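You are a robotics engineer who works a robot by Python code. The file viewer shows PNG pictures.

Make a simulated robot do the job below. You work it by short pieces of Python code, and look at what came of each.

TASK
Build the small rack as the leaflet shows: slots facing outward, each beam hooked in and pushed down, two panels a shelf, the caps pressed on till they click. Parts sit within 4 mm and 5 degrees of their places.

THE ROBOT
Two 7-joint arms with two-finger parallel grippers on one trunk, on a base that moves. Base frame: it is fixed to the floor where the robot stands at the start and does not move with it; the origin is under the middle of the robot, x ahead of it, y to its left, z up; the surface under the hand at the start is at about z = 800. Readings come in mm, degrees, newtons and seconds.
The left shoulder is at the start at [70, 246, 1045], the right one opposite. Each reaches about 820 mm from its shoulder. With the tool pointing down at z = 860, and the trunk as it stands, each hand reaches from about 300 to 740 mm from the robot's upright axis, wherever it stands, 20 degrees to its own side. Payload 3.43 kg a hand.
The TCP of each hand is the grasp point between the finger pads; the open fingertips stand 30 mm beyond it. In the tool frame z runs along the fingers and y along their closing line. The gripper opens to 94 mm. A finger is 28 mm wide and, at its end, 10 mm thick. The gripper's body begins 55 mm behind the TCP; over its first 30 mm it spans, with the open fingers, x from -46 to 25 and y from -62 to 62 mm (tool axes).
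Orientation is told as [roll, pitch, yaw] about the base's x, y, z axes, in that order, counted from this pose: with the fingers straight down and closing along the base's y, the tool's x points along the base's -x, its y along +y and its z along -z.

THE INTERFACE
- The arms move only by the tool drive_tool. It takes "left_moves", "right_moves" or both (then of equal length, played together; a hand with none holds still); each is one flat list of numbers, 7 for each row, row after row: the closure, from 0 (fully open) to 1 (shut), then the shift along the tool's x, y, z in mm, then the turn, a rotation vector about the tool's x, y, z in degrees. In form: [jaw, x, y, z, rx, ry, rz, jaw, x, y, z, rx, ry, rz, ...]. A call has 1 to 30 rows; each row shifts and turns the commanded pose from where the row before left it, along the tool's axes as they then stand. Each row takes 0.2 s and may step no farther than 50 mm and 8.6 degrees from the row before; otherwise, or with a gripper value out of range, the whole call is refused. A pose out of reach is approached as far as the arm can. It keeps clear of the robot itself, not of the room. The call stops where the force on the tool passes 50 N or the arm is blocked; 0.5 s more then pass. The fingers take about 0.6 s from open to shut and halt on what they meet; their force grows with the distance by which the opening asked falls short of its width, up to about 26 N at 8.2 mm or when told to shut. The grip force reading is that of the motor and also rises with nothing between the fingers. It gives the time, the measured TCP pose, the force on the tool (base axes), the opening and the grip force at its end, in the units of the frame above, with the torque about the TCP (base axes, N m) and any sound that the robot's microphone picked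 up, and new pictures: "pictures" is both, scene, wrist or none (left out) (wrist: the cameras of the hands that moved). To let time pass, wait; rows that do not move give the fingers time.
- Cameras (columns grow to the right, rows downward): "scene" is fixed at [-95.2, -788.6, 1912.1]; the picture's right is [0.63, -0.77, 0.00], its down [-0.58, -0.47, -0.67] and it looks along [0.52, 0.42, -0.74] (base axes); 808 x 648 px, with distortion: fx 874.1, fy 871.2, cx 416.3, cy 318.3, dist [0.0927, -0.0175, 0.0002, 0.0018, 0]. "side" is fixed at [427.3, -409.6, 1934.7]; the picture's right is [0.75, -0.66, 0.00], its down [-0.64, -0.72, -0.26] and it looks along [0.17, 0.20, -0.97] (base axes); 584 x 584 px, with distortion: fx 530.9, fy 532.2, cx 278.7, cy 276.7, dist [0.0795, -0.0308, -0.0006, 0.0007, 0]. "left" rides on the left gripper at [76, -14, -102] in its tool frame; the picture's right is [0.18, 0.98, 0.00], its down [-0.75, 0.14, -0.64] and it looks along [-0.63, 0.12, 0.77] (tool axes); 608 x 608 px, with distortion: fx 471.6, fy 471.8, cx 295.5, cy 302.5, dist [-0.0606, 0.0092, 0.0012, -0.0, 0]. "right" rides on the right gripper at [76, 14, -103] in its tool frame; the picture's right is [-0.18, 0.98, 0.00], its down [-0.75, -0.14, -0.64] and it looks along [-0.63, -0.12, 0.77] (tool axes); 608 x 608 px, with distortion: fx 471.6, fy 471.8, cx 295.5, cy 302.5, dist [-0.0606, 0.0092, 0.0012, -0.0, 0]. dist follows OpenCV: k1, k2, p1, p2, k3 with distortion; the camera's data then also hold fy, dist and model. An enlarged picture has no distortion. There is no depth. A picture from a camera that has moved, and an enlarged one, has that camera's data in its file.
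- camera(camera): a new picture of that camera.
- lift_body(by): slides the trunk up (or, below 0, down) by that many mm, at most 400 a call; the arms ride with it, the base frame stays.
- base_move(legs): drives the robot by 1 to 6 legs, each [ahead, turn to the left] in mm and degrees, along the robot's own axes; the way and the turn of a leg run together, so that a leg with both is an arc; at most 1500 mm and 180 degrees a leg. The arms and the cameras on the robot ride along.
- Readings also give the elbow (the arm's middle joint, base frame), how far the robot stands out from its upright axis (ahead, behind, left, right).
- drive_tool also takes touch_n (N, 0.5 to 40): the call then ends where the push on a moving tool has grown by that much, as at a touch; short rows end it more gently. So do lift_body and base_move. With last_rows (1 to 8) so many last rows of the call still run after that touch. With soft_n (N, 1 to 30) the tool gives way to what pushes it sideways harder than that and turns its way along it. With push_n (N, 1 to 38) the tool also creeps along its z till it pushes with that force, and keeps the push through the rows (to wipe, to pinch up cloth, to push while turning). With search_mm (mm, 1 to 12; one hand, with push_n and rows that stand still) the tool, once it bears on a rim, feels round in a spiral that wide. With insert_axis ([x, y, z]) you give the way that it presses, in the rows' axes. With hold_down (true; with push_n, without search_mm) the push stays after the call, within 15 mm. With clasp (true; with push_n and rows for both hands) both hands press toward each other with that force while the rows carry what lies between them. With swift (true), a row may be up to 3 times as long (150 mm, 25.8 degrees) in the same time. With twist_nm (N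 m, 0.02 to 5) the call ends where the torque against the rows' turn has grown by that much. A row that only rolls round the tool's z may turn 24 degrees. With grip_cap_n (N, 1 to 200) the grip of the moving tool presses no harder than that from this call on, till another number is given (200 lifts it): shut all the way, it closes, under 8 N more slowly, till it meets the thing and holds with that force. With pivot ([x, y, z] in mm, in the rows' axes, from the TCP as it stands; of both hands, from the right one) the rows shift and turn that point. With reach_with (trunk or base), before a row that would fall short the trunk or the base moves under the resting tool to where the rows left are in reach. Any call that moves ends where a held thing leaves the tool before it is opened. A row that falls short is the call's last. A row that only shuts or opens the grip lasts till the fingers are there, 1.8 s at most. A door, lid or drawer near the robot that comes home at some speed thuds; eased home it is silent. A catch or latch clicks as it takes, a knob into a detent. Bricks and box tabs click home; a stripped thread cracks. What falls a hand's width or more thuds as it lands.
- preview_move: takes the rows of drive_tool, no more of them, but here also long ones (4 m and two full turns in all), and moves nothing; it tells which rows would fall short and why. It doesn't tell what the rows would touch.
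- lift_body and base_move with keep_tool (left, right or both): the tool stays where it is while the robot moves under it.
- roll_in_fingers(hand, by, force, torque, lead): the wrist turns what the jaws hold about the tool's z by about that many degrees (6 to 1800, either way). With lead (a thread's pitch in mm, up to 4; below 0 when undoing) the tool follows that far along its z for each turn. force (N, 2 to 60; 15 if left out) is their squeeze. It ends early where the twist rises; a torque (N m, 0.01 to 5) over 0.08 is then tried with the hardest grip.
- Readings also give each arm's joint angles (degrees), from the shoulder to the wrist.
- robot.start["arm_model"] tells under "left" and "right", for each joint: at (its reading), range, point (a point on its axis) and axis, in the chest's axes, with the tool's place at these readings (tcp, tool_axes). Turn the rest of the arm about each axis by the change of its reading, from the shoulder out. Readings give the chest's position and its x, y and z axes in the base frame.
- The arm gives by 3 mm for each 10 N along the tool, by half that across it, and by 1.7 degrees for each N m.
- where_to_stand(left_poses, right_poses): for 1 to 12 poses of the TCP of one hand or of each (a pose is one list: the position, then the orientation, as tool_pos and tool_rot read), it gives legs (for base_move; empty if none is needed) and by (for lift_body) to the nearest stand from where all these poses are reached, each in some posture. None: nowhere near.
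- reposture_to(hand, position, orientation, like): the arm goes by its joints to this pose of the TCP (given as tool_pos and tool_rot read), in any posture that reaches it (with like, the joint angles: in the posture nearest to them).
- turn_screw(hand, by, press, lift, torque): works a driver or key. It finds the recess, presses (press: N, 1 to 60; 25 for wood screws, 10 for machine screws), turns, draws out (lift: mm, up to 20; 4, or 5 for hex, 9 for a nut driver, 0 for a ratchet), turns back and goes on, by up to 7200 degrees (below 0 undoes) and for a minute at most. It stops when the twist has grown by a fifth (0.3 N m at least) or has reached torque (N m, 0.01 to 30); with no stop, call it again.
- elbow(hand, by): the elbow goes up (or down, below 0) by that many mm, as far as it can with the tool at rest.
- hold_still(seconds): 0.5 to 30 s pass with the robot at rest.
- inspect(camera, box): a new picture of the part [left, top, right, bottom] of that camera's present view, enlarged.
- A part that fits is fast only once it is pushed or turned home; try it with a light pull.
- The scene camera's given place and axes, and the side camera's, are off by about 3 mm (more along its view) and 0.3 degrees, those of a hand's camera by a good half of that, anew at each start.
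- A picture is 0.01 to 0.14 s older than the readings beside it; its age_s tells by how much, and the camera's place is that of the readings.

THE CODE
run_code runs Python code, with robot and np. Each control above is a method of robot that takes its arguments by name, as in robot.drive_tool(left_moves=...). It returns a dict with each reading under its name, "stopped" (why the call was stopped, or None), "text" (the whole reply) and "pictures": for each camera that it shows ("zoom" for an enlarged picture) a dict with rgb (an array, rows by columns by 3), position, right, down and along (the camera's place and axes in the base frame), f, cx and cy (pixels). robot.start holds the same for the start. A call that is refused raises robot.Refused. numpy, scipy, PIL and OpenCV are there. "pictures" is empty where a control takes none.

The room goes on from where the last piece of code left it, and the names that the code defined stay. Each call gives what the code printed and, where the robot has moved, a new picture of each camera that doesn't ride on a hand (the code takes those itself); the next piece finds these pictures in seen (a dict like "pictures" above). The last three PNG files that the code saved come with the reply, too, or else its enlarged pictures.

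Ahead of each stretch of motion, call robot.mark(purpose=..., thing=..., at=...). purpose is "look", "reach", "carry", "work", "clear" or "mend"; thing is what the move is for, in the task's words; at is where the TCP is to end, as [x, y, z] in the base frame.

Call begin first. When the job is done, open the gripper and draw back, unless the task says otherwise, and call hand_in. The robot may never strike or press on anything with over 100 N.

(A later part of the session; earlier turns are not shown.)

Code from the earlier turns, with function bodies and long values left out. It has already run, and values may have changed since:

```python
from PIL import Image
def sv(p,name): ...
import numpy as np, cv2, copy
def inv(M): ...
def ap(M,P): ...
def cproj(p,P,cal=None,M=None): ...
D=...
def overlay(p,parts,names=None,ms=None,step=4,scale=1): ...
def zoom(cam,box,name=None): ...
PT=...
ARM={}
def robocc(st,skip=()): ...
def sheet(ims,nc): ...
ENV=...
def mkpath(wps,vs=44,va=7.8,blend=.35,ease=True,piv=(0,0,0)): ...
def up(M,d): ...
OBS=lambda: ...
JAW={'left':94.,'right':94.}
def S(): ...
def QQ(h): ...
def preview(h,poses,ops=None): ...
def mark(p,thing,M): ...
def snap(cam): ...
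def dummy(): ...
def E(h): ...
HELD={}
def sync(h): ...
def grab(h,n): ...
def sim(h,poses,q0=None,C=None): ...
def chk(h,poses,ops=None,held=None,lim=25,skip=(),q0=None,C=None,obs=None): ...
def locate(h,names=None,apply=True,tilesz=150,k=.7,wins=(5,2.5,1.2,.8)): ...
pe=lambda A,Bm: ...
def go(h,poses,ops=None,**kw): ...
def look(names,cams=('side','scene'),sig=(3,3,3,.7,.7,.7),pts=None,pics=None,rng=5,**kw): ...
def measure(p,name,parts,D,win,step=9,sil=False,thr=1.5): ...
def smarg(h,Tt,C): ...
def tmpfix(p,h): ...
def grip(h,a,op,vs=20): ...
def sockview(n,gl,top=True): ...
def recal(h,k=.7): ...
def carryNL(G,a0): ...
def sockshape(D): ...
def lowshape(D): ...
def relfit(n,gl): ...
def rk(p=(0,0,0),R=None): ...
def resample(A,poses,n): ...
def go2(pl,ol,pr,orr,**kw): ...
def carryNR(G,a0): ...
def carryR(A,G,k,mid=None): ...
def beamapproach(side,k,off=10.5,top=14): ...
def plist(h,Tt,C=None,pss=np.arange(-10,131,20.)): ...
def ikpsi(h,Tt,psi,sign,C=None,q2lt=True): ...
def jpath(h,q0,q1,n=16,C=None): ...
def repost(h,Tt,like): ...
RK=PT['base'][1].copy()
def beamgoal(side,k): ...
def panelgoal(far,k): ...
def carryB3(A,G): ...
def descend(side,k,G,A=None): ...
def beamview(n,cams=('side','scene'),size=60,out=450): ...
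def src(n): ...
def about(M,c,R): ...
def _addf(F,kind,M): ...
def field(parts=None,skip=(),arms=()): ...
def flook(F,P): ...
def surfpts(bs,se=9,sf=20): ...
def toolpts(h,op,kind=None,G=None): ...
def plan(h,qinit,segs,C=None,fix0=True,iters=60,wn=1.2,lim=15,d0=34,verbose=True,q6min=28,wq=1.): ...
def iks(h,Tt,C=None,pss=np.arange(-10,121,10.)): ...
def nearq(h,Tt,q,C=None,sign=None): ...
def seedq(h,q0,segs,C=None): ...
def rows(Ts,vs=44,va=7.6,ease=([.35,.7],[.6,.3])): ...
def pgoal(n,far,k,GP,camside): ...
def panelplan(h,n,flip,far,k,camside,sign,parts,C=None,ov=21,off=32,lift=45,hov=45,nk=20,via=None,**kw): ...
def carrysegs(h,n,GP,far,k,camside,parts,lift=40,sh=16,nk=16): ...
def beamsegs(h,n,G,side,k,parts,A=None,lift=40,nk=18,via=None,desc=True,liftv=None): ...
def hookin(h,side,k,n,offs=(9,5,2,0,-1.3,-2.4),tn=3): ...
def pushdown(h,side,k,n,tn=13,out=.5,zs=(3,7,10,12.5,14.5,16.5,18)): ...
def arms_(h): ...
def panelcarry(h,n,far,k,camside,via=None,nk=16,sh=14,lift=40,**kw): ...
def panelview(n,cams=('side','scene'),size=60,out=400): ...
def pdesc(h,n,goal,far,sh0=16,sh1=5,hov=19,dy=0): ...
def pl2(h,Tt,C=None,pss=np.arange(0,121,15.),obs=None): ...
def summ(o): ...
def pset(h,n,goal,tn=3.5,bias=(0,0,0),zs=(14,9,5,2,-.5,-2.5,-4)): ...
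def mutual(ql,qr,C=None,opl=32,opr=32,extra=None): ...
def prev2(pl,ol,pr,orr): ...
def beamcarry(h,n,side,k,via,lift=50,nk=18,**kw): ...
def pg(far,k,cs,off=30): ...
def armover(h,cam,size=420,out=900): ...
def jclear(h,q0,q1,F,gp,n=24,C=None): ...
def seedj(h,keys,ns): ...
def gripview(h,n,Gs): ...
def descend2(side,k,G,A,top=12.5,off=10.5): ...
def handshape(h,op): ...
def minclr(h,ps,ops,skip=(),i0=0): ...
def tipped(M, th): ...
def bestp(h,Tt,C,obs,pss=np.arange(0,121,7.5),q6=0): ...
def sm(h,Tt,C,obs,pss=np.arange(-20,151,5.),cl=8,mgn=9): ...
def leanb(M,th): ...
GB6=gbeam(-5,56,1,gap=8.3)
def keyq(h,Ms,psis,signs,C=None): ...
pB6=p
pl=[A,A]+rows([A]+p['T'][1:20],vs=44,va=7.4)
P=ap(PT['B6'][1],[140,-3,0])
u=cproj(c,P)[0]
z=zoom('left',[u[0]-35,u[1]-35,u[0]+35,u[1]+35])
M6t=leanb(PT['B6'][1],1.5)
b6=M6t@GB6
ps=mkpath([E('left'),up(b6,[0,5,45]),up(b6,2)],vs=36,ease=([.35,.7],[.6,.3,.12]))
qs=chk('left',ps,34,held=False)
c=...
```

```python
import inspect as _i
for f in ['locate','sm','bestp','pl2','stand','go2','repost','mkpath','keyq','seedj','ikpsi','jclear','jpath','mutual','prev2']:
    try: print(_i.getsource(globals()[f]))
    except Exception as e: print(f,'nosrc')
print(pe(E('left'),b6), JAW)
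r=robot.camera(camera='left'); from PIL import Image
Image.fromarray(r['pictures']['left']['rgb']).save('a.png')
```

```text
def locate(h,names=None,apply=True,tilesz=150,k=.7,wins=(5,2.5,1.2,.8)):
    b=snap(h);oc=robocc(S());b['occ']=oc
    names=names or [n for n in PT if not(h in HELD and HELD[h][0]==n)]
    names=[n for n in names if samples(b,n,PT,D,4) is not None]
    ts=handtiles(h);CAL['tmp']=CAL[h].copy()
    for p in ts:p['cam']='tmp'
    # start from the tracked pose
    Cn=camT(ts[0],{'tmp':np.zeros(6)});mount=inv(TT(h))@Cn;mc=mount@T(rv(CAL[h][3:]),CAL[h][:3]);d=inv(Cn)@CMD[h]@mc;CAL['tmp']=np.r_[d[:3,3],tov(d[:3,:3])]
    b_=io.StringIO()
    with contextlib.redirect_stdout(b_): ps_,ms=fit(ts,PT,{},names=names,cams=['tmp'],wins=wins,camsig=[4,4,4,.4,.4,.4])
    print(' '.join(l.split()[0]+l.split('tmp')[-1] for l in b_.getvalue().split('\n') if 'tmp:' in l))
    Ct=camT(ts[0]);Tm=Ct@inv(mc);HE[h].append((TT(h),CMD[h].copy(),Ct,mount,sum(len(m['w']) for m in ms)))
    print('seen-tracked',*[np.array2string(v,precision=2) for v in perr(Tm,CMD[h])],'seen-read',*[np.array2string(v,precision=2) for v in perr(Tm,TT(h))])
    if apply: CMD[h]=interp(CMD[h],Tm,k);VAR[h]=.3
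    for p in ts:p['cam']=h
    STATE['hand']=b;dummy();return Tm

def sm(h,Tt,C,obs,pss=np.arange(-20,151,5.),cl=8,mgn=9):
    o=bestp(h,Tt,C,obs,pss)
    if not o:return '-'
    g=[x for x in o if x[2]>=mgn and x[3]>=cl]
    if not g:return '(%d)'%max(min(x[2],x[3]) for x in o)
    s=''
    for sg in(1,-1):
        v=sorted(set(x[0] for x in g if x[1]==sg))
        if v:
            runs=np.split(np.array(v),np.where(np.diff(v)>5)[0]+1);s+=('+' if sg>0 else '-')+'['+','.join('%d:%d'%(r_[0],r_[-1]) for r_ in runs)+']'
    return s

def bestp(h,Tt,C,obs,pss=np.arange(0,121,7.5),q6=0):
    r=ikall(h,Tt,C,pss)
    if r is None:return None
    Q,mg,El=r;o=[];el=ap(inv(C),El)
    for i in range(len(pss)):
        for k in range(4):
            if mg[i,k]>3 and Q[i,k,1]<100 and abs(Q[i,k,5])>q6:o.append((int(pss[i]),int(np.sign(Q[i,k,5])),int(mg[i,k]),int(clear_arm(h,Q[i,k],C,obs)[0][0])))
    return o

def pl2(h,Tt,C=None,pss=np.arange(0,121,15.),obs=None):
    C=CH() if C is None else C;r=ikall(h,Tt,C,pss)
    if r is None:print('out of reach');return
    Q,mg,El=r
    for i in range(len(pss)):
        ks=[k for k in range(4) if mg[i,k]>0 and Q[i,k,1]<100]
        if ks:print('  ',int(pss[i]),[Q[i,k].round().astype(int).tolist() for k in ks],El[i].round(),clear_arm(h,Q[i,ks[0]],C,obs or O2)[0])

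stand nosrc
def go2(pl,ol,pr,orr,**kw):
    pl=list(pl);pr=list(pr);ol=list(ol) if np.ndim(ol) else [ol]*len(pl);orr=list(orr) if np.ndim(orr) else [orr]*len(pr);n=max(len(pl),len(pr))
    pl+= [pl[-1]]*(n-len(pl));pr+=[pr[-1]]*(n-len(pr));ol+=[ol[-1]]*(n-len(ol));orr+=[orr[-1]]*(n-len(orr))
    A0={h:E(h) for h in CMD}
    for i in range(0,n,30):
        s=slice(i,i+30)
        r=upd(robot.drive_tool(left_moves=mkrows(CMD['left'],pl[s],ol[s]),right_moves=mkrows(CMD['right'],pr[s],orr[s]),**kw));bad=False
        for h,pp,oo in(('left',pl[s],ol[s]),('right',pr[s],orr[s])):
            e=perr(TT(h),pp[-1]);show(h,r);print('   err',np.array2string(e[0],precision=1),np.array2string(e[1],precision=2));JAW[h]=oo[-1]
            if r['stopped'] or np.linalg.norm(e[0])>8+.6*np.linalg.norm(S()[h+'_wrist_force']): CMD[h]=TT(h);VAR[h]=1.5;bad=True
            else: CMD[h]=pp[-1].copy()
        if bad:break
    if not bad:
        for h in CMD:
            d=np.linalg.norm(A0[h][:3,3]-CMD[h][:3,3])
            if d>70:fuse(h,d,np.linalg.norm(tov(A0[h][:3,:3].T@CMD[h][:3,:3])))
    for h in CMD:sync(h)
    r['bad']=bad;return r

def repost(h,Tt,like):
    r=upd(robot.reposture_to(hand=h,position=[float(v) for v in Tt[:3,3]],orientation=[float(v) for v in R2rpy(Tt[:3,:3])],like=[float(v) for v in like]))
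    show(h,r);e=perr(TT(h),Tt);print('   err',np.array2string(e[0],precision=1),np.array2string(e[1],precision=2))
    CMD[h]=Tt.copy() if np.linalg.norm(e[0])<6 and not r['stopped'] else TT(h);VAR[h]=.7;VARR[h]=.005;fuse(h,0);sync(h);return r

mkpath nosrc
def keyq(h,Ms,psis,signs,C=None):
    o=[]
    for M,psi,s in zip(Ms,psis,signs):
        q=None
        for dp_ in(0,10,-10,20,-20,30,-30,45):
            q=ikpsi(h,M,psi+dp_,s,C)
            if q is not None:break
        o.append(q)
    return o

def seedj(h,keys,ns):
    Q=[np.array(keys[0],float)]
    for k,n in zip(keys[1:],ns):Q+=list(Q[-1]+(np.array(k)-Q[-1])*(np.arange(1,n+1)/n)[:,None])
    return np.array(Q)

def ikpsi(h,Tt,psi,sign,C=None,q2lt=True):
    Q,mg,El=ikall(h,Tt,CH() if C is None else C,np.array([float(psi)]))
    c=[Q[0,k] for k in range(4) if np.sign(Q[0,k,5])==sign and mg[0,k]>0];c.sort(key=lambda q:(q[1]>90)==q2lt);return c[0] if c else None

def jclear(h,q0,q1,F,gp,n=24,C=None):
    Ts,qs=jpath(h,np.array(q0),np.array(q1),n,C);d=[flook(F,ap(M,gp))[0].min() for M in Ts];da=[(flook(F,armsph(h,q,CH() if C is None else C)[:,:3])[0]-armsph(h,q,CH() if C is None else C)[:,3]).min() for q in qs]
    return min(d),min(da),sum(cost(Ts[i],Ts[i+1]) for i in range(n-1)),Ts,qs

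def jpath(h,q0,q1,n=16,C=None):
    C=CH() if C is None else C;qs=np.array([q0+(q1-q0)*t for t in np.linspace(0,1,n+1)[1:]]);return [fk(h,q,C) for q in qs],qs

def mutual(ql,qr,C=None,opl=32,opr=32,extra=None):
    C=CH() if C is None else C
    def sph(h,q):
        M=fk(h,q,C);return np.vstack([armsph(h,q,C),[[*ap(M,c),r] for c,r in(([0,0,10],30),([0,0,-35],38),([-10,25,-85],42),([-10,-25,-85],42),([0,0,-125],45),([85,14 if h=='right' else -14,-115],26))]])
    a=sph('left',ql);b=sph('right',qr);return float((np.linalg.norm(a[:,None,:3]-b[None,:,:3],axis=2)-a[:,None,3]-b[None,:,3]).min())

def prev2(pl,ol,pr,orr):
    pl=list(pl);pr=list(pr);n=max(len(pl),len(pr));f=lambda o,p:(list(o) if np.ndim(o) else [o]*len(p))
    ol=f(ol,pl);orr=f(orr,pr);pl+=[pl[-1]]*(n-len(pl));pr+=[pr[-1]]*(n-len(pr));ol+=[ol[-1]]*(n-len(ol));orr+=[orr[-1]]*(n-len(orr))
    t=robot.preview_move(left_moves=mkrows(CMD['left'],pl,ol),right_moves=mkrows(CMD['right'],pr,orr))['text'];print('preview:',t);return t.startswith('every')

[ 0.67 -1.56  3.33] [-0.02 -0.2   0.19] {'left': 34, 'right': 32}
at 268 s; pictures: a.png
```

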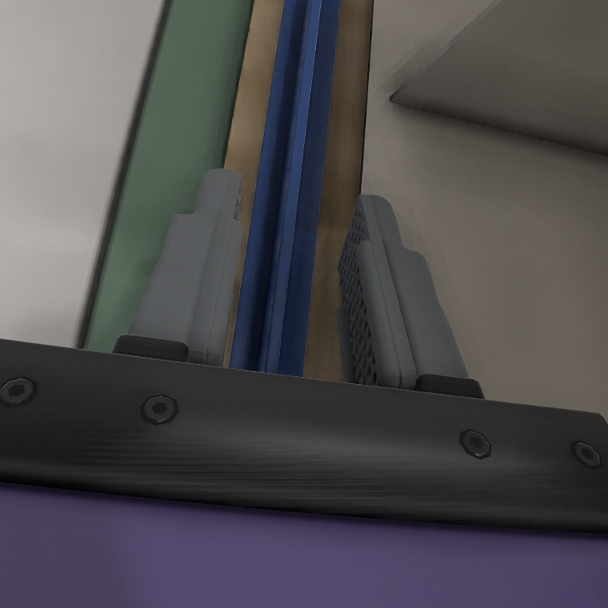

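```python
mark('reach','beam for the top shelf, left side',b6)
r=go('left',[b6]*2,[20,0])
PT['B6']=('beam',M6t); grab('left','B6')
print(np.round(PT['B6'][1],2))
print([ (np.round(P[:3,3]).tolist()) for P in pB6['T']] if 'pB6' in globals() else None)
r=robot.camera(camera='left'); Image.fromarray(r['pictures']['left']['rgb']).save('a.png')
```

```text
t 268.2 left stop: None pos [759.3 321.3 853.2] F [ 1.7 -0.4  3.7] M [0.05 0.05 0.02] op 3.2 grip 25.9 q [  73.   44.   54.   41. -132.   15. -121.] psi 48
   err [-1.2  0.2  1.8] [-0.06 -0.23 -0.2 ]
[[  1.   -0.    0.  782.5]
 [ -0.   -0.    1.  318.5]
 [  0.   -1.   -0.  814.8]
 [  0.    0.    0.    1. ]]
[[571.0, -102.0, 999.0], [532.0, -104.0, 999.0], [520.0, -109.0, 1019.0], [527.0, -113.0, 1049.0], [547.0, -115.0, 1082.0], [570.0, -109.0, 1116.0], [593.0, -96.0, 1150.0], [618.0, -75.0, 1178.0], [644.0, -44.0, 1196.0], [669.0, -5.0, 1203.0], [693.0, 39.0, 1203.0], [714.0, 86.0, 1199.0], [732.0, 136.0, 1191.0], [747.0, 185.0, 1181.0], [757.0, 234.0, 1167.0], [764.0, 278.0, 1148.0], [767.0, 316.0, 1121.0], [768.0, 341.0, 1085.0], [767.0, 350.0, 1041.0], [764.0, 349.0, 995.0], [762.0, 342.0, 951.0], [761.0, 335.0, 912.0], [761.0, 329.0, 882.0], [761.0, 323.0, 852.0], [761.0, 328.0, 877.0], [761.0, 333.0, 902.0], [764.0, 340.0, 932.0], [770.0, 349.0, 967.0], [776.0, 356.0, 1003.0], [781.0, 359.0, 1040.0], [785.0, 354.0, 1076.0], [789.0, 340.0, 1107.0], [792.0, 316.0, 1132.0], [792.0, 285.0, 1150.0], [790.0, 250.0, 1163.0], [785.0, 212.0, 1172.0], [778.0, 173.0, 1180.0], [768.0, 134.0, 1185.0], [756.0, 96.0, 1189.0], [742.0, 59.0, 1192.0], [727.0, 24.0, 1193.0], [711.0, -7.0, 1191.0], [696.0, -31.0, 1185.0], [683.0, -44.0, 1173.0], [683.0, -44.0, 1161.0], [684.0, -47.0, 1096.0]]
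at 268 s; pictures: scene, side, a.png
```

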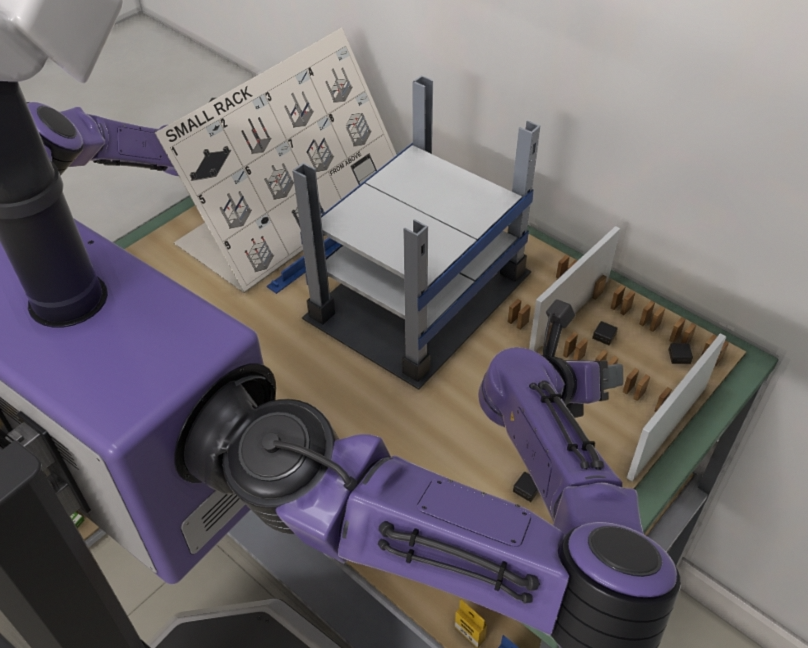

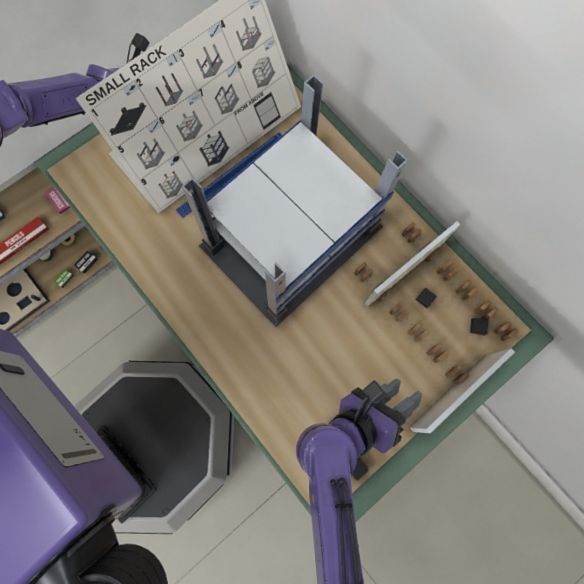

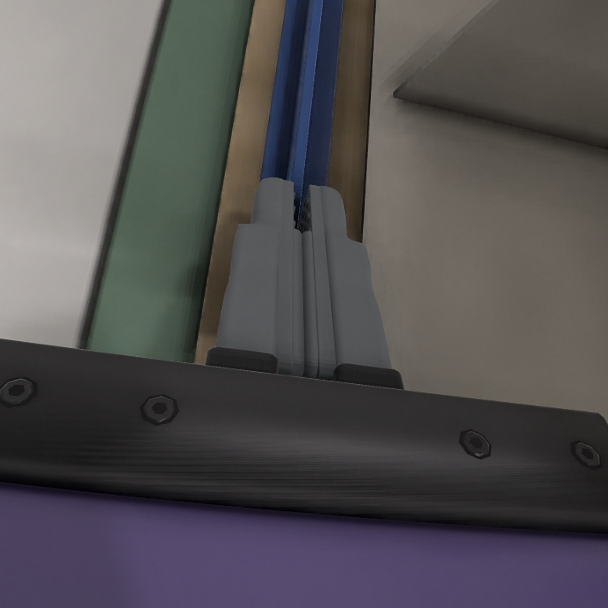

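```python
G=HELD['left'][1]
segs=beamsegs('left','B6',G,'L',2,PT,liftv=[0,10,50],nk=18)
F=field(PT,skip=['B6'],arms=arms_('right'))
for s in segs:s['F']=F
Q0=pB6['Q'][23:].copy();print(len(Q0),sum(s['n'] for s in segs)+1)
Q0[0]=QQ('left')
p=plan('left',Q0,segs,q6min=0);p['T'][0]=E('left');pshow(p)
ps=rows(p['T'][:22],ease=([.15,.3,.5,.75],[.6,.3]))
print(len(ps));chk('left',ps,0);preview('left',ps,0)
qs,m=sim('left',ps);print(np.round(qs))
```

```text
23 23
plan cost 24 it 6 clr 20 arm 19 marg (15.0, 'q2@22') null 4 len 16.3 q [  73.   44.   54.   41. -132.   15. -121.] [ 119.   -8.   32.   94.  -92. -114.  -88.]
[761. 326. 876.] [ 0.8 -0.  -0.6] [0.6 0.  0.8] [  79.   46.   51.   46. -133.   13. -119.] [99. 19.]
[761. 331. 901.] [ 0.8 -0.  -0.6] [0.6 0.  0.8] [  84.   48.   47.   51. -134.   12. -116.] [99. 22.]
[765. 337. 932.] [ 0.8 -0.  -0.6] [ 0.6 -0.   0.8] [  90.   51.   45.   55. -135.    7. -115.] [36. 26.]
[771. 343. 966.] [ 0.8  0.1 -0.5] [ 0.5 -0.1  0.8] [  96.   52.   42.   59. -135.    2. -114.] [44. 28.]
[ 777.  348. 1002.] [ 0.8  0.1 -0.5] [ 0.5 -0.1  0.8] [ 103.   52.   39.   62. -134.   -4. -114.] [32. 24.]
[ 783.  350. 1038.] [ 0.8  0.2 -0.5] [ 0.5 -0.2  0.8] [ 109.   52.   36.   66. -133.  -10. -115.] [27. 34.]
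[ 788.  345. 1073.] [ 0.8  0.2 -0.5] [ 0.5 -0.3  0.8] [ 114.   51.   34.   69. -131.  -17. -116.] [25. 50.]
[ 791.  331. 1103.] [ 0.8  0.3 -0.5] [ 0.5 -0.3  0.8] [ 119.   49.   33.   72. -129.  -25. -116.] [23. 50.]
[ 793.  307. 1125.] [ 0.8  0.3 -0.4] [ 0.6 -0.4  0.7] [ 122.   46.   32.   75. -127.  -33. -116.] [20. 50.]
[ 793.  277. 1141.] [ 0.8  0.4 -0.4] [ 0.6 -0.5  0.7] [ 124.   43.   32.   79. -125.  -42. -114.] [30. 50.]
[ 791.  243. 1153.] [ 0.8  0.4 -0.4] [ 0.6 -0.5  0.6] [ 126.   39.   32.   83. -123.  -50. -113.] [28. 50.]
[ 785.  206. 1162.] [ 0.8  0.5 -0.4] [ 0.6 -0.6  0.5] [ 127.   34.   32.   86. -121.  -59. -111.] [39. 50.]
[ 777.  169. 1168.] [ 0.8  0.5 -0.3] [ 0.6 -0.6  0.5] [ 128.   30.   32.   89. -118.  -67. -109.] [52. 50.]
[ 767.  132. 1174.] [ 0.8  0.5 -0.3] [ 0.6 -0.7  0.4] [ 129.   25.   33.   91. -115.  -75. -107.] [63. 50.]
[ 754.   96. 1178.] [ 0.8  0.6 -0.2] [ 0.6 -0.7  0.3] [ 129.   20.   34.   94. -111.  -82. -105.] [73. 50.]
[ 740.   60. 1181.] [ 0.8  0.6 -0.2] [ 0.6 -0.8  0.2] [ 129.   15.   35.   96. -107.  -90. -104.] [50. 50.]
[ 725.   27. 1183.] [ 0.8  0.6 -0.1] [ 0.6 -0.8  0.2] [ 130.   10.   35.   97. -103.  -97. -102.] [34. 50.]
[ 709.   -3. 1183.] [ 0.8  0.6 -0.1] [ 0.6 -0.8  0.1] [ 130.    5.   36.   98.  -99. -103. -100.] [28. 50.]
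[ 694.  -28. 1180.] [ 0.8  0.6 -0. ] [ 0.6 -0.8  0. ] [ 130.    1.   37.   99.  -95. -108.  -98.] [26. 50.]
[ 683.  -44. 1173.] [0.8 0.6 0. ] [ 0.6 -0.8 -0. ] [ 129.   -3.   37.   99.  -92. -112.  -96.] [27. 50.]
[ 683.  -44. 1161.] [ 0.8  0.6 -0. ] [ 0.6 -0.8 -0. ] [ 128.   -4.   36.   99.  -92. -112.  -95.] [99. 50.]
[ 684.  -47. 1096.] [ 0.8  0.6 -0. ] [ 0.6 -0.8 -0. ] [ 119.   -8.   32.   94.  -92. -114.  -88.] [99. 24.]
19
rows 19 margin (19.7, 'q2@18') maxstep 11 min|q6| 2
  part-table 6.2@0; arm-gus 12.3@0; part-foot 15.6@0; hand-P4 16.6@18; hand-table 16.9@0; arm-leaf 19.1@0; hand-gus 20.3@0; hand-foot 23.1@0; hand-leaf 23.1@7; part-P4 23.8@18; part-P3 24.0@18
  q first [  74.5   43.9   53.1   42.2 -132.1   14.5 -120. ] last [ 127.3   -3.3   36.1   98.6  -92.1 -112.6  -94.8] psi [48, 48, 50, 51, 50, 46, 41, 35, 29, 27]
preview: every row is in reach
[[  74.   44.   53.   42. -132.   15. -120.]
 [  77.   46.   52.   45. -133.   13. -119.]
 [  82.   48.   49.   49. -134.   12. -117.]
 [  89.   50.   45.   54. -135.    8. -115.]
 [  96.   52.   42.   59. -135.    2. -114.]
 [ 104.   52.   39.   63. -134.   -6. -114.]
 [ 111.   51.   35.   67. -132.  -13. -115.]
 [ 118.   49.   32.   71. -130.  -23. -116.]
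 [ 122.   46.   32.   76. -127.  -34. -115.]
 [ 125.   41.   32.   80. -125.  -45. -113.]
 [ 127.   37.   32.   84. -122.  -55. -111.]
 [ 128.   31.   32.   88. -119.  -64. -109.]
 [ 128.   26.   33.   91. -115.  -73. -107.]
 [ 129.   20.   34.   94. -111.  -82. -105.]
 [ 129.   15.   35.   96. -107.  -91. -103.]
 [ 130.    9.   36.   98. -102.  -99. -101.]
 [ 129.    2.   37.   99.  -96. -107.  -99.]
 [ 129.   -2.   37.   99.  -92. -112.  -96.]
 [ 127.   -3.   36.   99.  -92. -113.  -95.]]
at 268 s; pictures: scene, side
```

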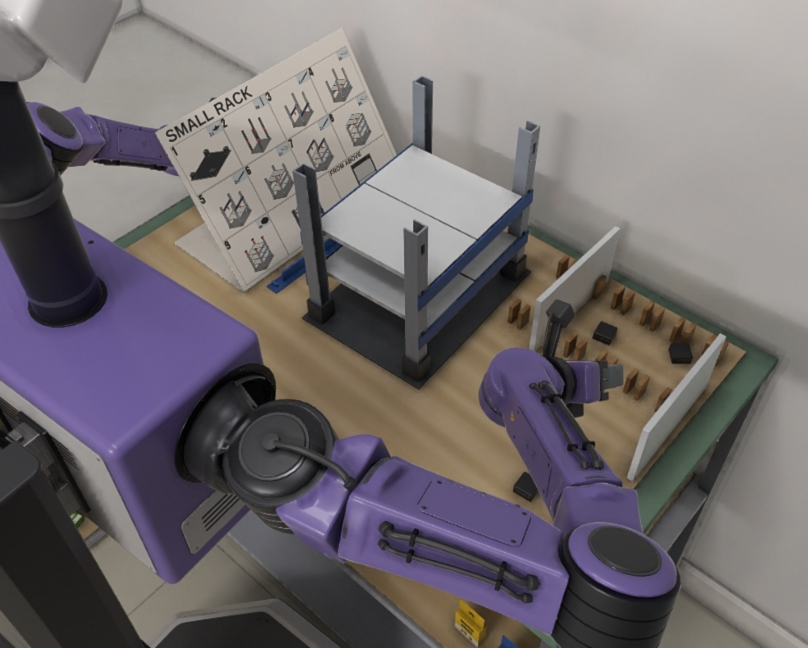

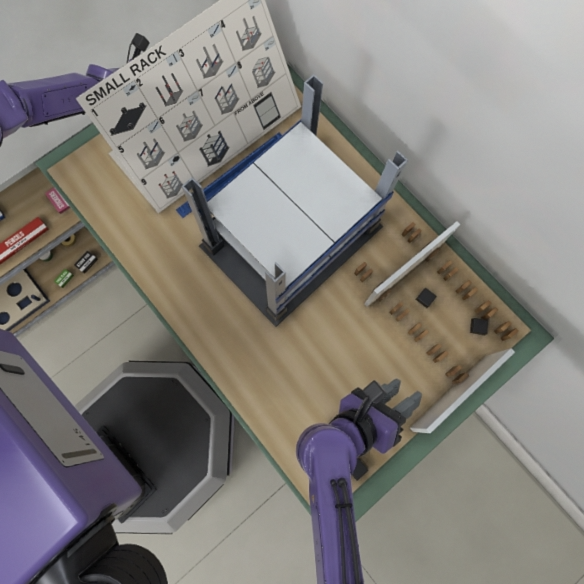

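```python
mark('carry','beam for the top shelf, left side',ps[-1])
r=go('left',ps,0); sync('left')
hi,md,pre=beamapproach('L',2)
look('B6',sig=(4,4,4,2,1.5,1.5),rng=6);print('vs hi',pe(PT['B6'][1],hi));beamview('B6')
```

```text
t 272.6 left stop: None pos [ 681.2  -43.4 1162.7] F [ 0.1 -0.1 -0.5] M [-0.06  0.04 -0.01] op 3.2 grip 26.1 q [ 130.   -5.   35.  100.  -91. -111.  -95.] psi 24
   err [-2.3  0.4  1.7] [-0.06  0.08  0.04]
B6 moved [0.08 3.72 4.56] [-1.19  0.02  0.46] sd  [0.15 0.25 0.32 0.57 0.11 0.07]  scene:838/0.18 side:843/0.16 alts [(67.5, 0.0), (67.4, 0.1), (67.4, 0.2), (64.0, 1.1), (30.3, 7.0), (28.8, 10.1)]
vs hi [-0.82  3.9   5.2 ] [-1.22  0.05  0.47]
at 273 s; pictures: scene, side, z.png, a.png
```

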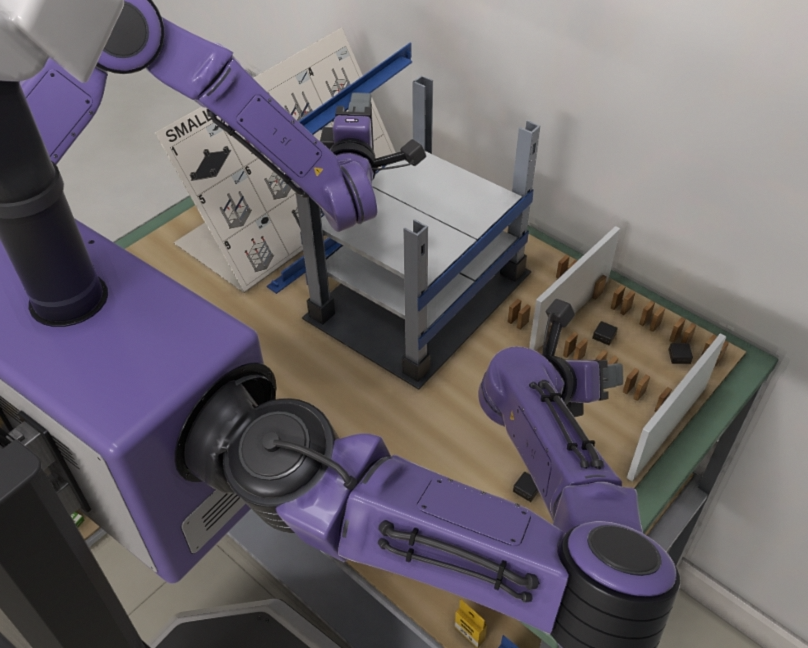

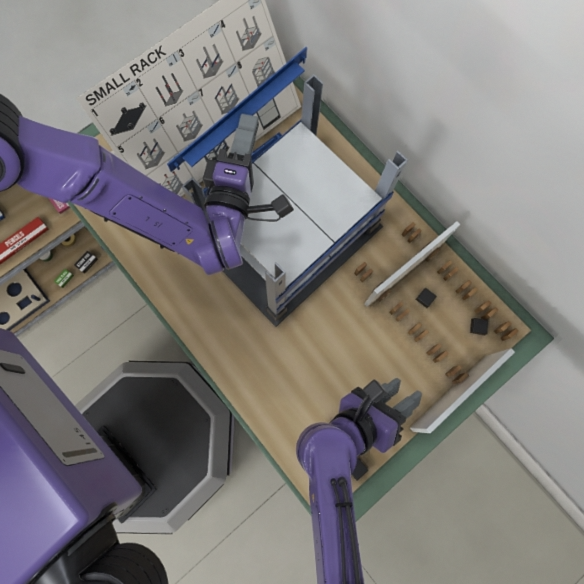

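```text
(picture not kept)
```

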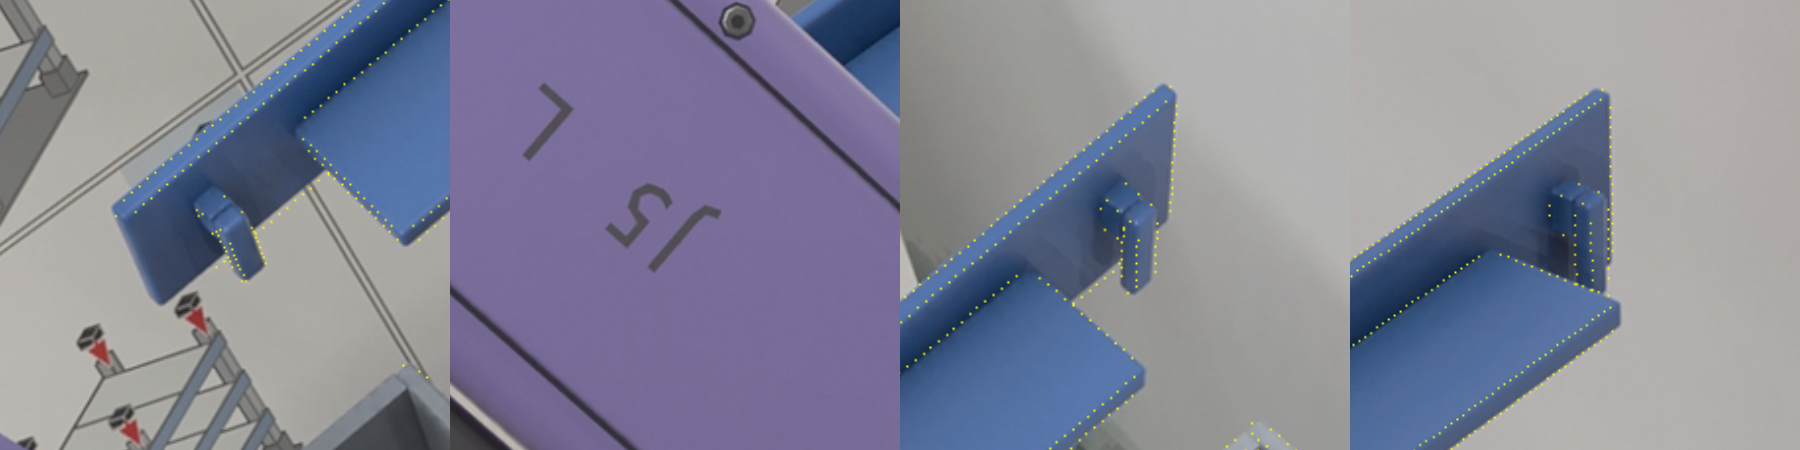

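```python
G=HELD['left'][1]
ps,pre=descend2('L',2,G,PT['B6'][1])
chk('left',ps,0);print(minclr('left',ps,0));preview('left',ps,0)
print([np.round((P@inv(G))[:3,3],1).tolist() for P in ps])
gl=beamgoal('L',2)
chk('left',[gl@G],0)
```

```text
rows 5 margin (12.5, 'q2@4') maxstep 4 min|q6| 111
  part-P4 3.3@2; part-P3 3.4@4; hand-P4 13.6@0; arm-P1 22.3@4
  q first [ 128.2   -5.6   34.5   98.6  -91.  -110.9  -94.2] last [ 119.   -10.5   30.4   93.5  -91.5 -112.9  -88.2] psi [24, 23, 23, 23, 23]
(3.3, 'P4', 2)
preview: every row is in reach
[[703.6, -4.0, 1158.9], [704.1, -7.1, 1146.2], [704.3, -8.3, 1119.3], [704.3, -9.4, 1103.1], [704.3, -9.9, 1095.0]]
rows 1 margin (10.5, 'q2@0') maxstep 13 min|q6| 113
  part-P3 -0.2@0; part-P4 0.2@0; arm-P1 12.8@0; hand-A3 19.4@0
  q first [ 116.7  -12.5   30.2   90.9  -90.6 -113.4  -87.8] last [ 116.7  -12.5   30.2   90.9  -90.6 -113.4  -87.8] psi [23]
at 273 s; pictures: scene, side
```

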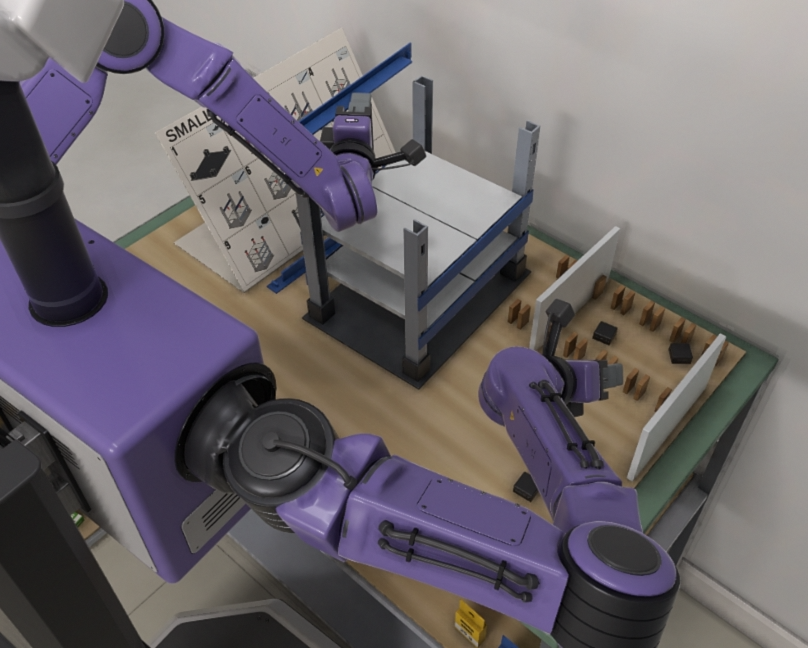

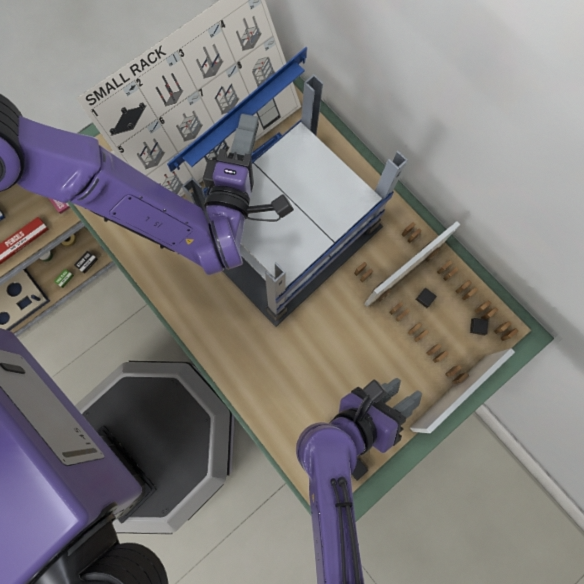

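```python
ob={k:v for k,v in OBS().items() if k!='B6'}
pl2('left',up(gl,-4)@G,pss=np.arange(0,70,5.),obs=ob)
print(ARM['left']['lo'],ARM['left']['hi'])
```

```text
10 [[121, -21, 23, 91, 29, 103, 27], [121, -21, 23, 91, -86, -103, -88]] [ 387.  -46. 1350.] (12.8, 'P1')
   15 [[119, -18, 26, 91, 24, 107, 24], [119, -18, 26, 91, -88, -107, -88]] [ 394.  -31. 1346.] (12.8, 'P1')
   20 [[117, -15, 28, 91, 18, 111, 20], [117, -15, 28, 91, -90, -111, -87]] [ 401.  -16. 1341.] (12.8, 'P1')
   25 [[115, -11, 31, 91, 12, 115, 16], [115, -11, 31, 91, -91, -115, -88]] [ 407.   -1. 1335.] (12.8, 'P1')
   30 [[113, -8, 34, 91, 6, 119, 12], [113, -8, 34, 91, -93, -119, -88]] [ 413.   14. 1328.] (12.8, 'P1')
   35 [[111, -5, 37, 91, 0, 122, 7], [111, -5, 37, 91, -95, -122, -88]] [ 418.   28. 1319.] (12.8, 'P1')
   40 [[109, -2, 40, 91, -6, 126, 3], [109, -2, 40, 91, -98, -126, -89]] [ 422.   42. 1309.] (12.8, 'P1')
   45 [[106, 1, 44, 91, -12, 129, -2], [106, 1, 44, 91, -100, -129, -89]] [ 425.   55. 1298.] (12.8, 'P1')
   50 [[103, 3, 47, 91, -19, 132, -7], [103, 3, 47, 91, -102, -132, -90]] [ 427.   67. 1286.] (12.8, 'P1')
   55 [[101, 6, 50, 91, -25, 135, -12], [101, 6, 50, 91, -105, -135, -92]] [ 428.   78. 1273.] (12.8, 'P1')
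   60 [[98, 8, 54, 91, -31, 137, -16], [98, 8, 54, 91, -108, -137, -93]] [ 429.   89. 1259.] (12.8, 'P1')
   65 [[94, 10, 58, 91, -38, 139, -21], [94, 10, 58, 91, -112, -139, -95]] [ 429.   99. 1244.] (12.5, 'P4')
[ -66.  -23. -147.    2. -164. -164. -172.] [170. 147. 147. 144. 164. 164. 172.]
at 273 s; pictures: none, as the robot has not moved
```

```python
mark('carry','beam for the top shelf, left side',ps[-1])
r=go('left',ps,0); sync('left')
look('B6',sig=(3,3,3,1.5,1,1),rng=4);print('vs pre',pe(PT['B6'][1],pre));beamview('B6')
```

```text
t 274.0 left stop: None pos [ 683.3  -50.6 1090.7] F [-0.4  0.2 -2.2] M [-0.02  0.01  0.  ] op 3.2 grip 26.4 q [ 119.  -10.   30.   94.  -92. -113.  -88.] psi 23
   err [0.1 0.2 0.1] [ 0.11  0.1  -0.01]
B6 moved [ 1.37  0.38 -1.8 ] [-1.15 -0.05 -0.04] sd  [0.33 0.24 0.33 0.64 0.21 0.13]  scene:780/0.10 side:772/0.12 alts [(46.6, 0.0), (46.6, 0.1), (46.2, 0.0), (46.2, 0.0), (46.0, 0.1), (45.9, 0.1)]
vs pre [ 1.4   0.44 -1.77] [-1.12 -0.02 -0.04]
at 274 s; pictures: scene, side, z.png, a.png
```

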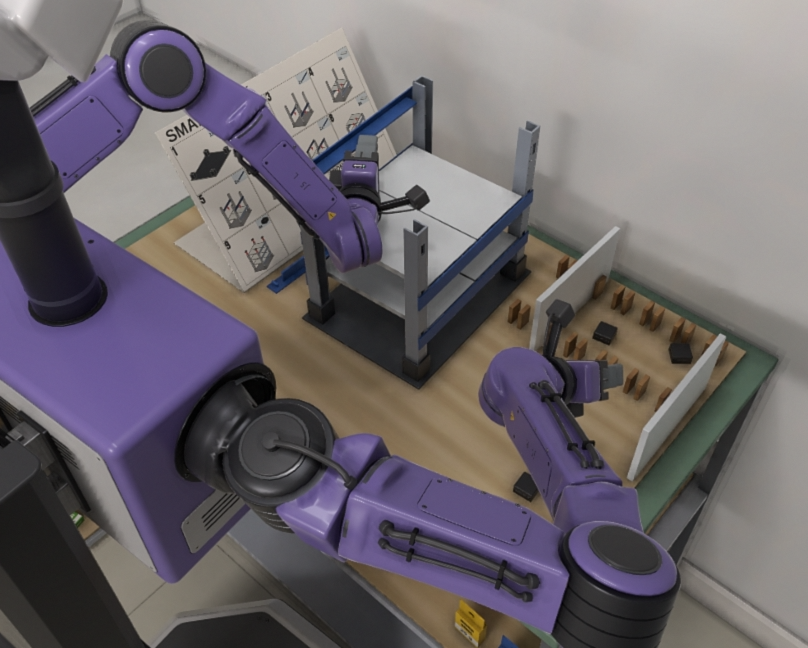

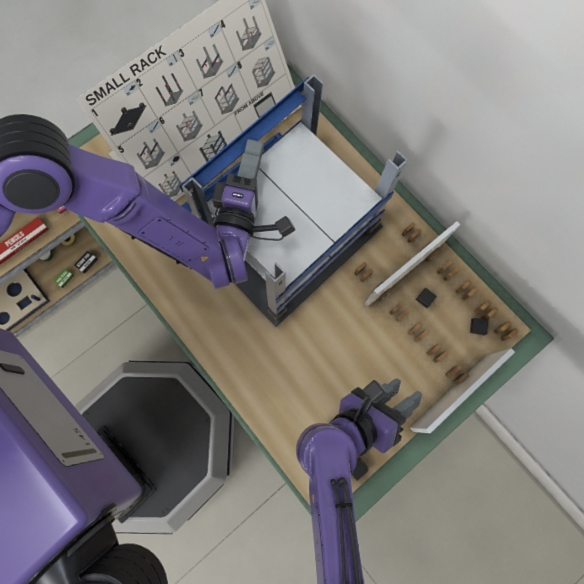

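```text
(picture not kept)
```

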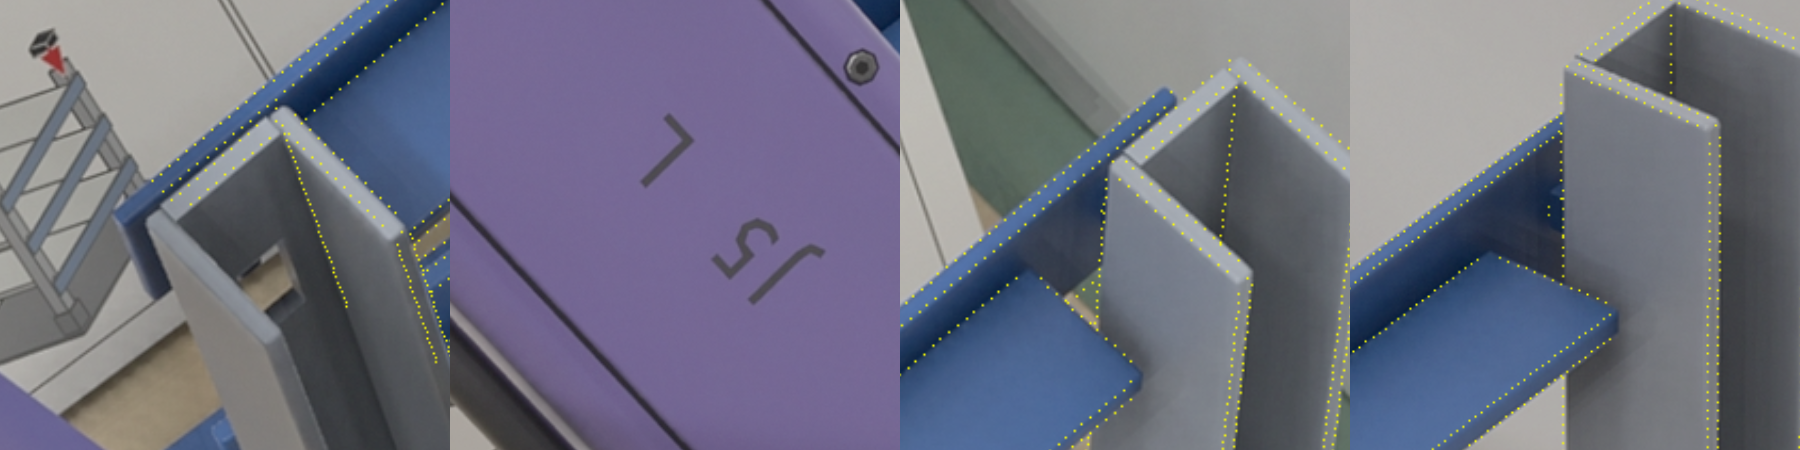

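```python
print({k:round(float(v),1) for k,v in D.items()})
r=hookin('left','L',2,'B6')
```

```text
{'pw': 23.9, 'pd': 23.8, 'pL': 310.0, 'pt': 2.3, 's0': 94.9, 'sp': 90.1, 'sl': 19.7, 'sw': 7.8, 'bL': 303.8, 'bh': 25.7, 'bt': 2.3, 'll': 249.4, 'lw': 22.1, 'lt': 3.7, 'lz': 1.0, 'hx': 140.1, 'hw': 3.7, 'hs': 4.3, 'ht': 2.7, 'h1': 4.8, 'h0': -0.9, 'h2': -9.7, 'aL': 220.2, 'aw': 124.1, 'at': 9.7, 'cw': 30.1, 'ch': 15.2, 'BL': 329.3, 'BW': 249.3, 'Bt': 5.0, 'sa': 140.1, 'sb': 100.0, 'so': 31.8, 'si': 24.6, 'sh': 40.6, 'ZT': 812.1}
t 275.7 left stop: None pos [ 681.7  -61.7 1091.5] F [-0.2  1.  -0.4] M [-0.07 -0.01  0.  ] op 3.2 grip 25.9 q [ 118.  -12.   31.   92.  -90. -114.  -89.] psi 23
   err [-0.6  2.3 -0.1] [0.1  0.01 0.04]
B6 moved [-0.85  1.51  0.22] [0.1  0.16 0.12] sd  [0.21 0.23 0.32 0.67 0.15 0.09]  scene:770/0.14 side:760/0.12 alts [(48.8, 0.0), (48.1, 0.1), (47.5, 0.4), (47.4, 0.4), (47.4, 0.4), (43.8, 1.1)]
vs ins [-0.76 -0.89  0.22] [0.1  0.16 0.12]
at 276 s; pictures: scene, side, z.png, a.png
```

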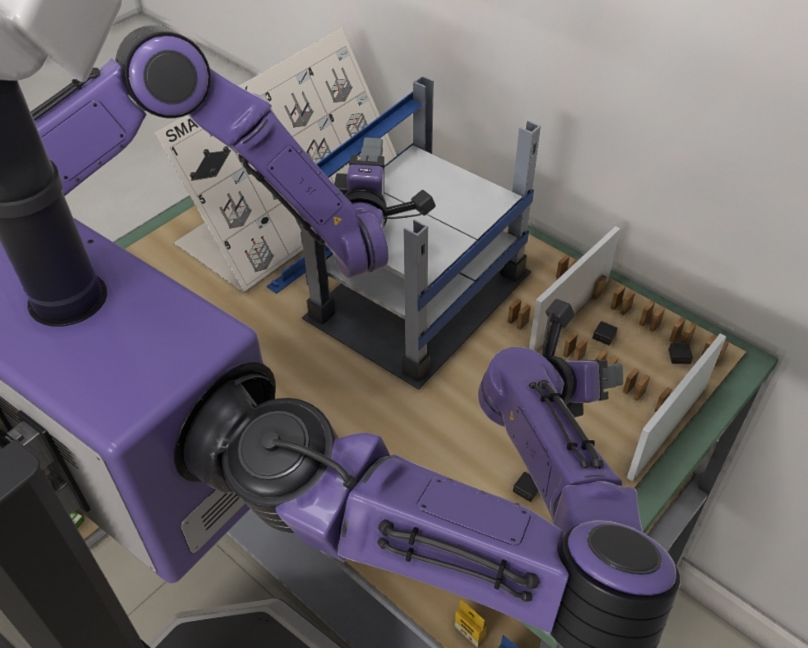

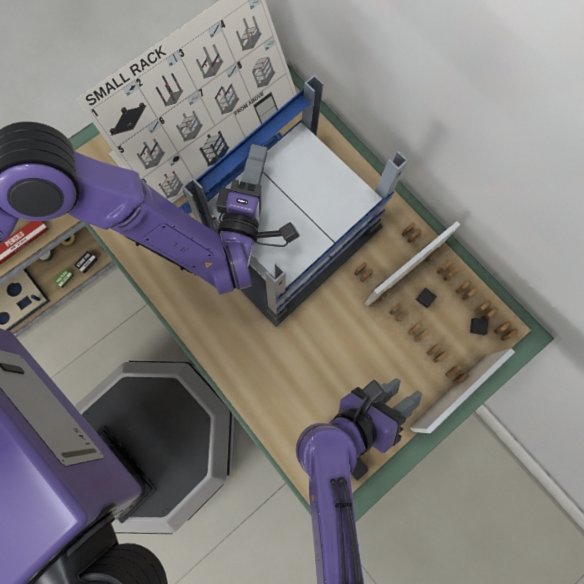

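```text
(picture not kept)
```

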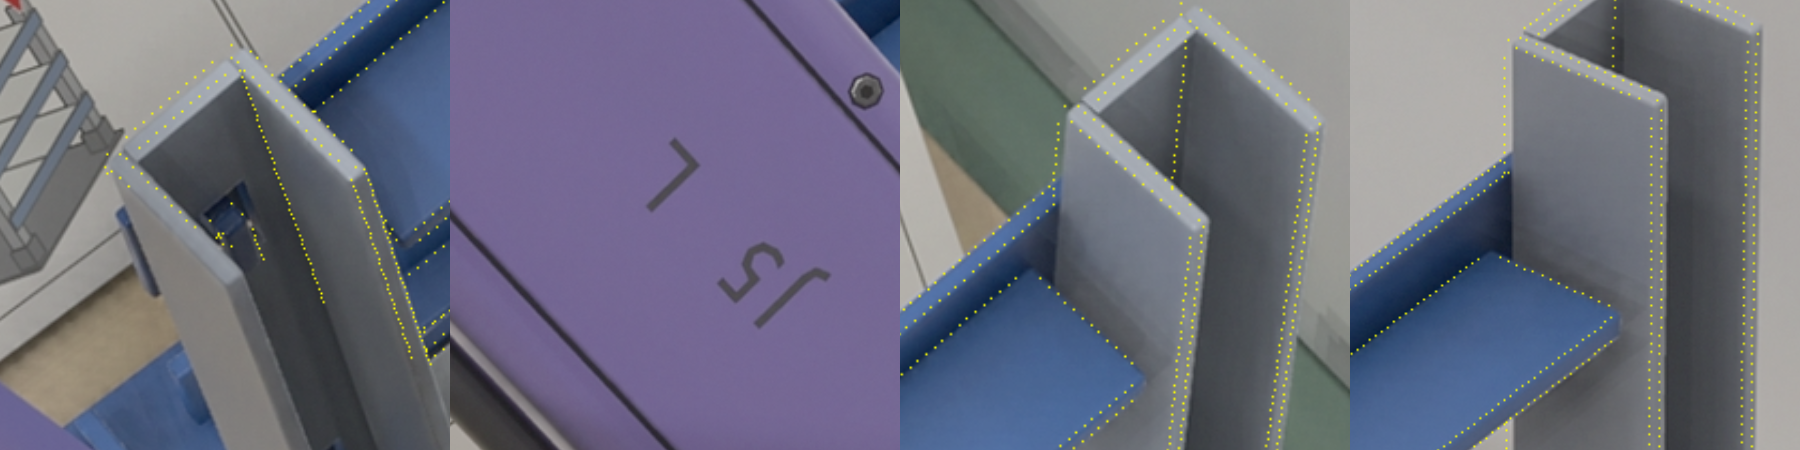

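```python
r=pushdown('left','L',2,'B6')
```

```text
t 277.8 left stop: stopped in row 7 (left hand): the force on the tool changed by as much as was asked; the commanded pose now lies on the row's line, as far along as the tool got pos [ 683.7  -61.7 1079.8] F [-0.8  0.7  1.8] M [-0.01  0.02  0.05] op 3.2 grip 25.7 q [ 114.  -10.   32.   90.  -92. -118.  -88.] psi 27
   >> stopped in row 7 (left hand): the force on the tool changed by as much as was asked; the commanded pose now lies on the row's line, as far along as the tool got
   err [0.7 1.8 6.4] [0.67 0.02 0.14]
B6 moved [ 0.91 -2.82  0.21] [-0.35  0.13 -0.03] sd  [0.24 0.22 0.32 0.67 0.16 0.1 ]  scene:774/0.14 side:749/0.12 alts [(47.9, 0.0), (47.9, 0.1), (47.9, 0.1), (47.9, 0.0), (46.7, 0.1), (33.3, 2.8)]
vs goal [ 1.51 -1.4   0.6 ] [0.32 0.14 0.11]
at 278 s; pictures: scene, side, z.png, a.png
```

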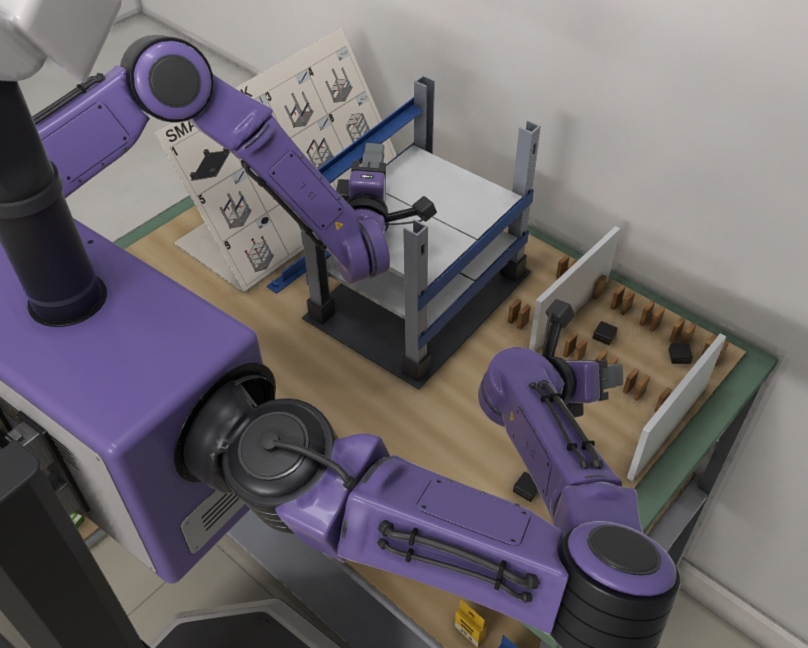

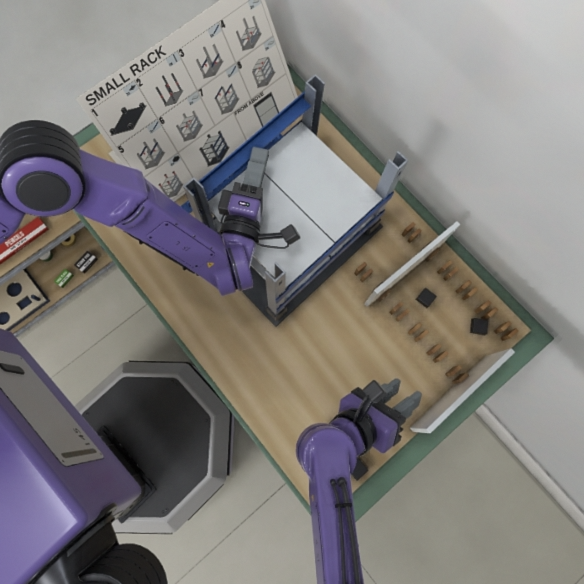

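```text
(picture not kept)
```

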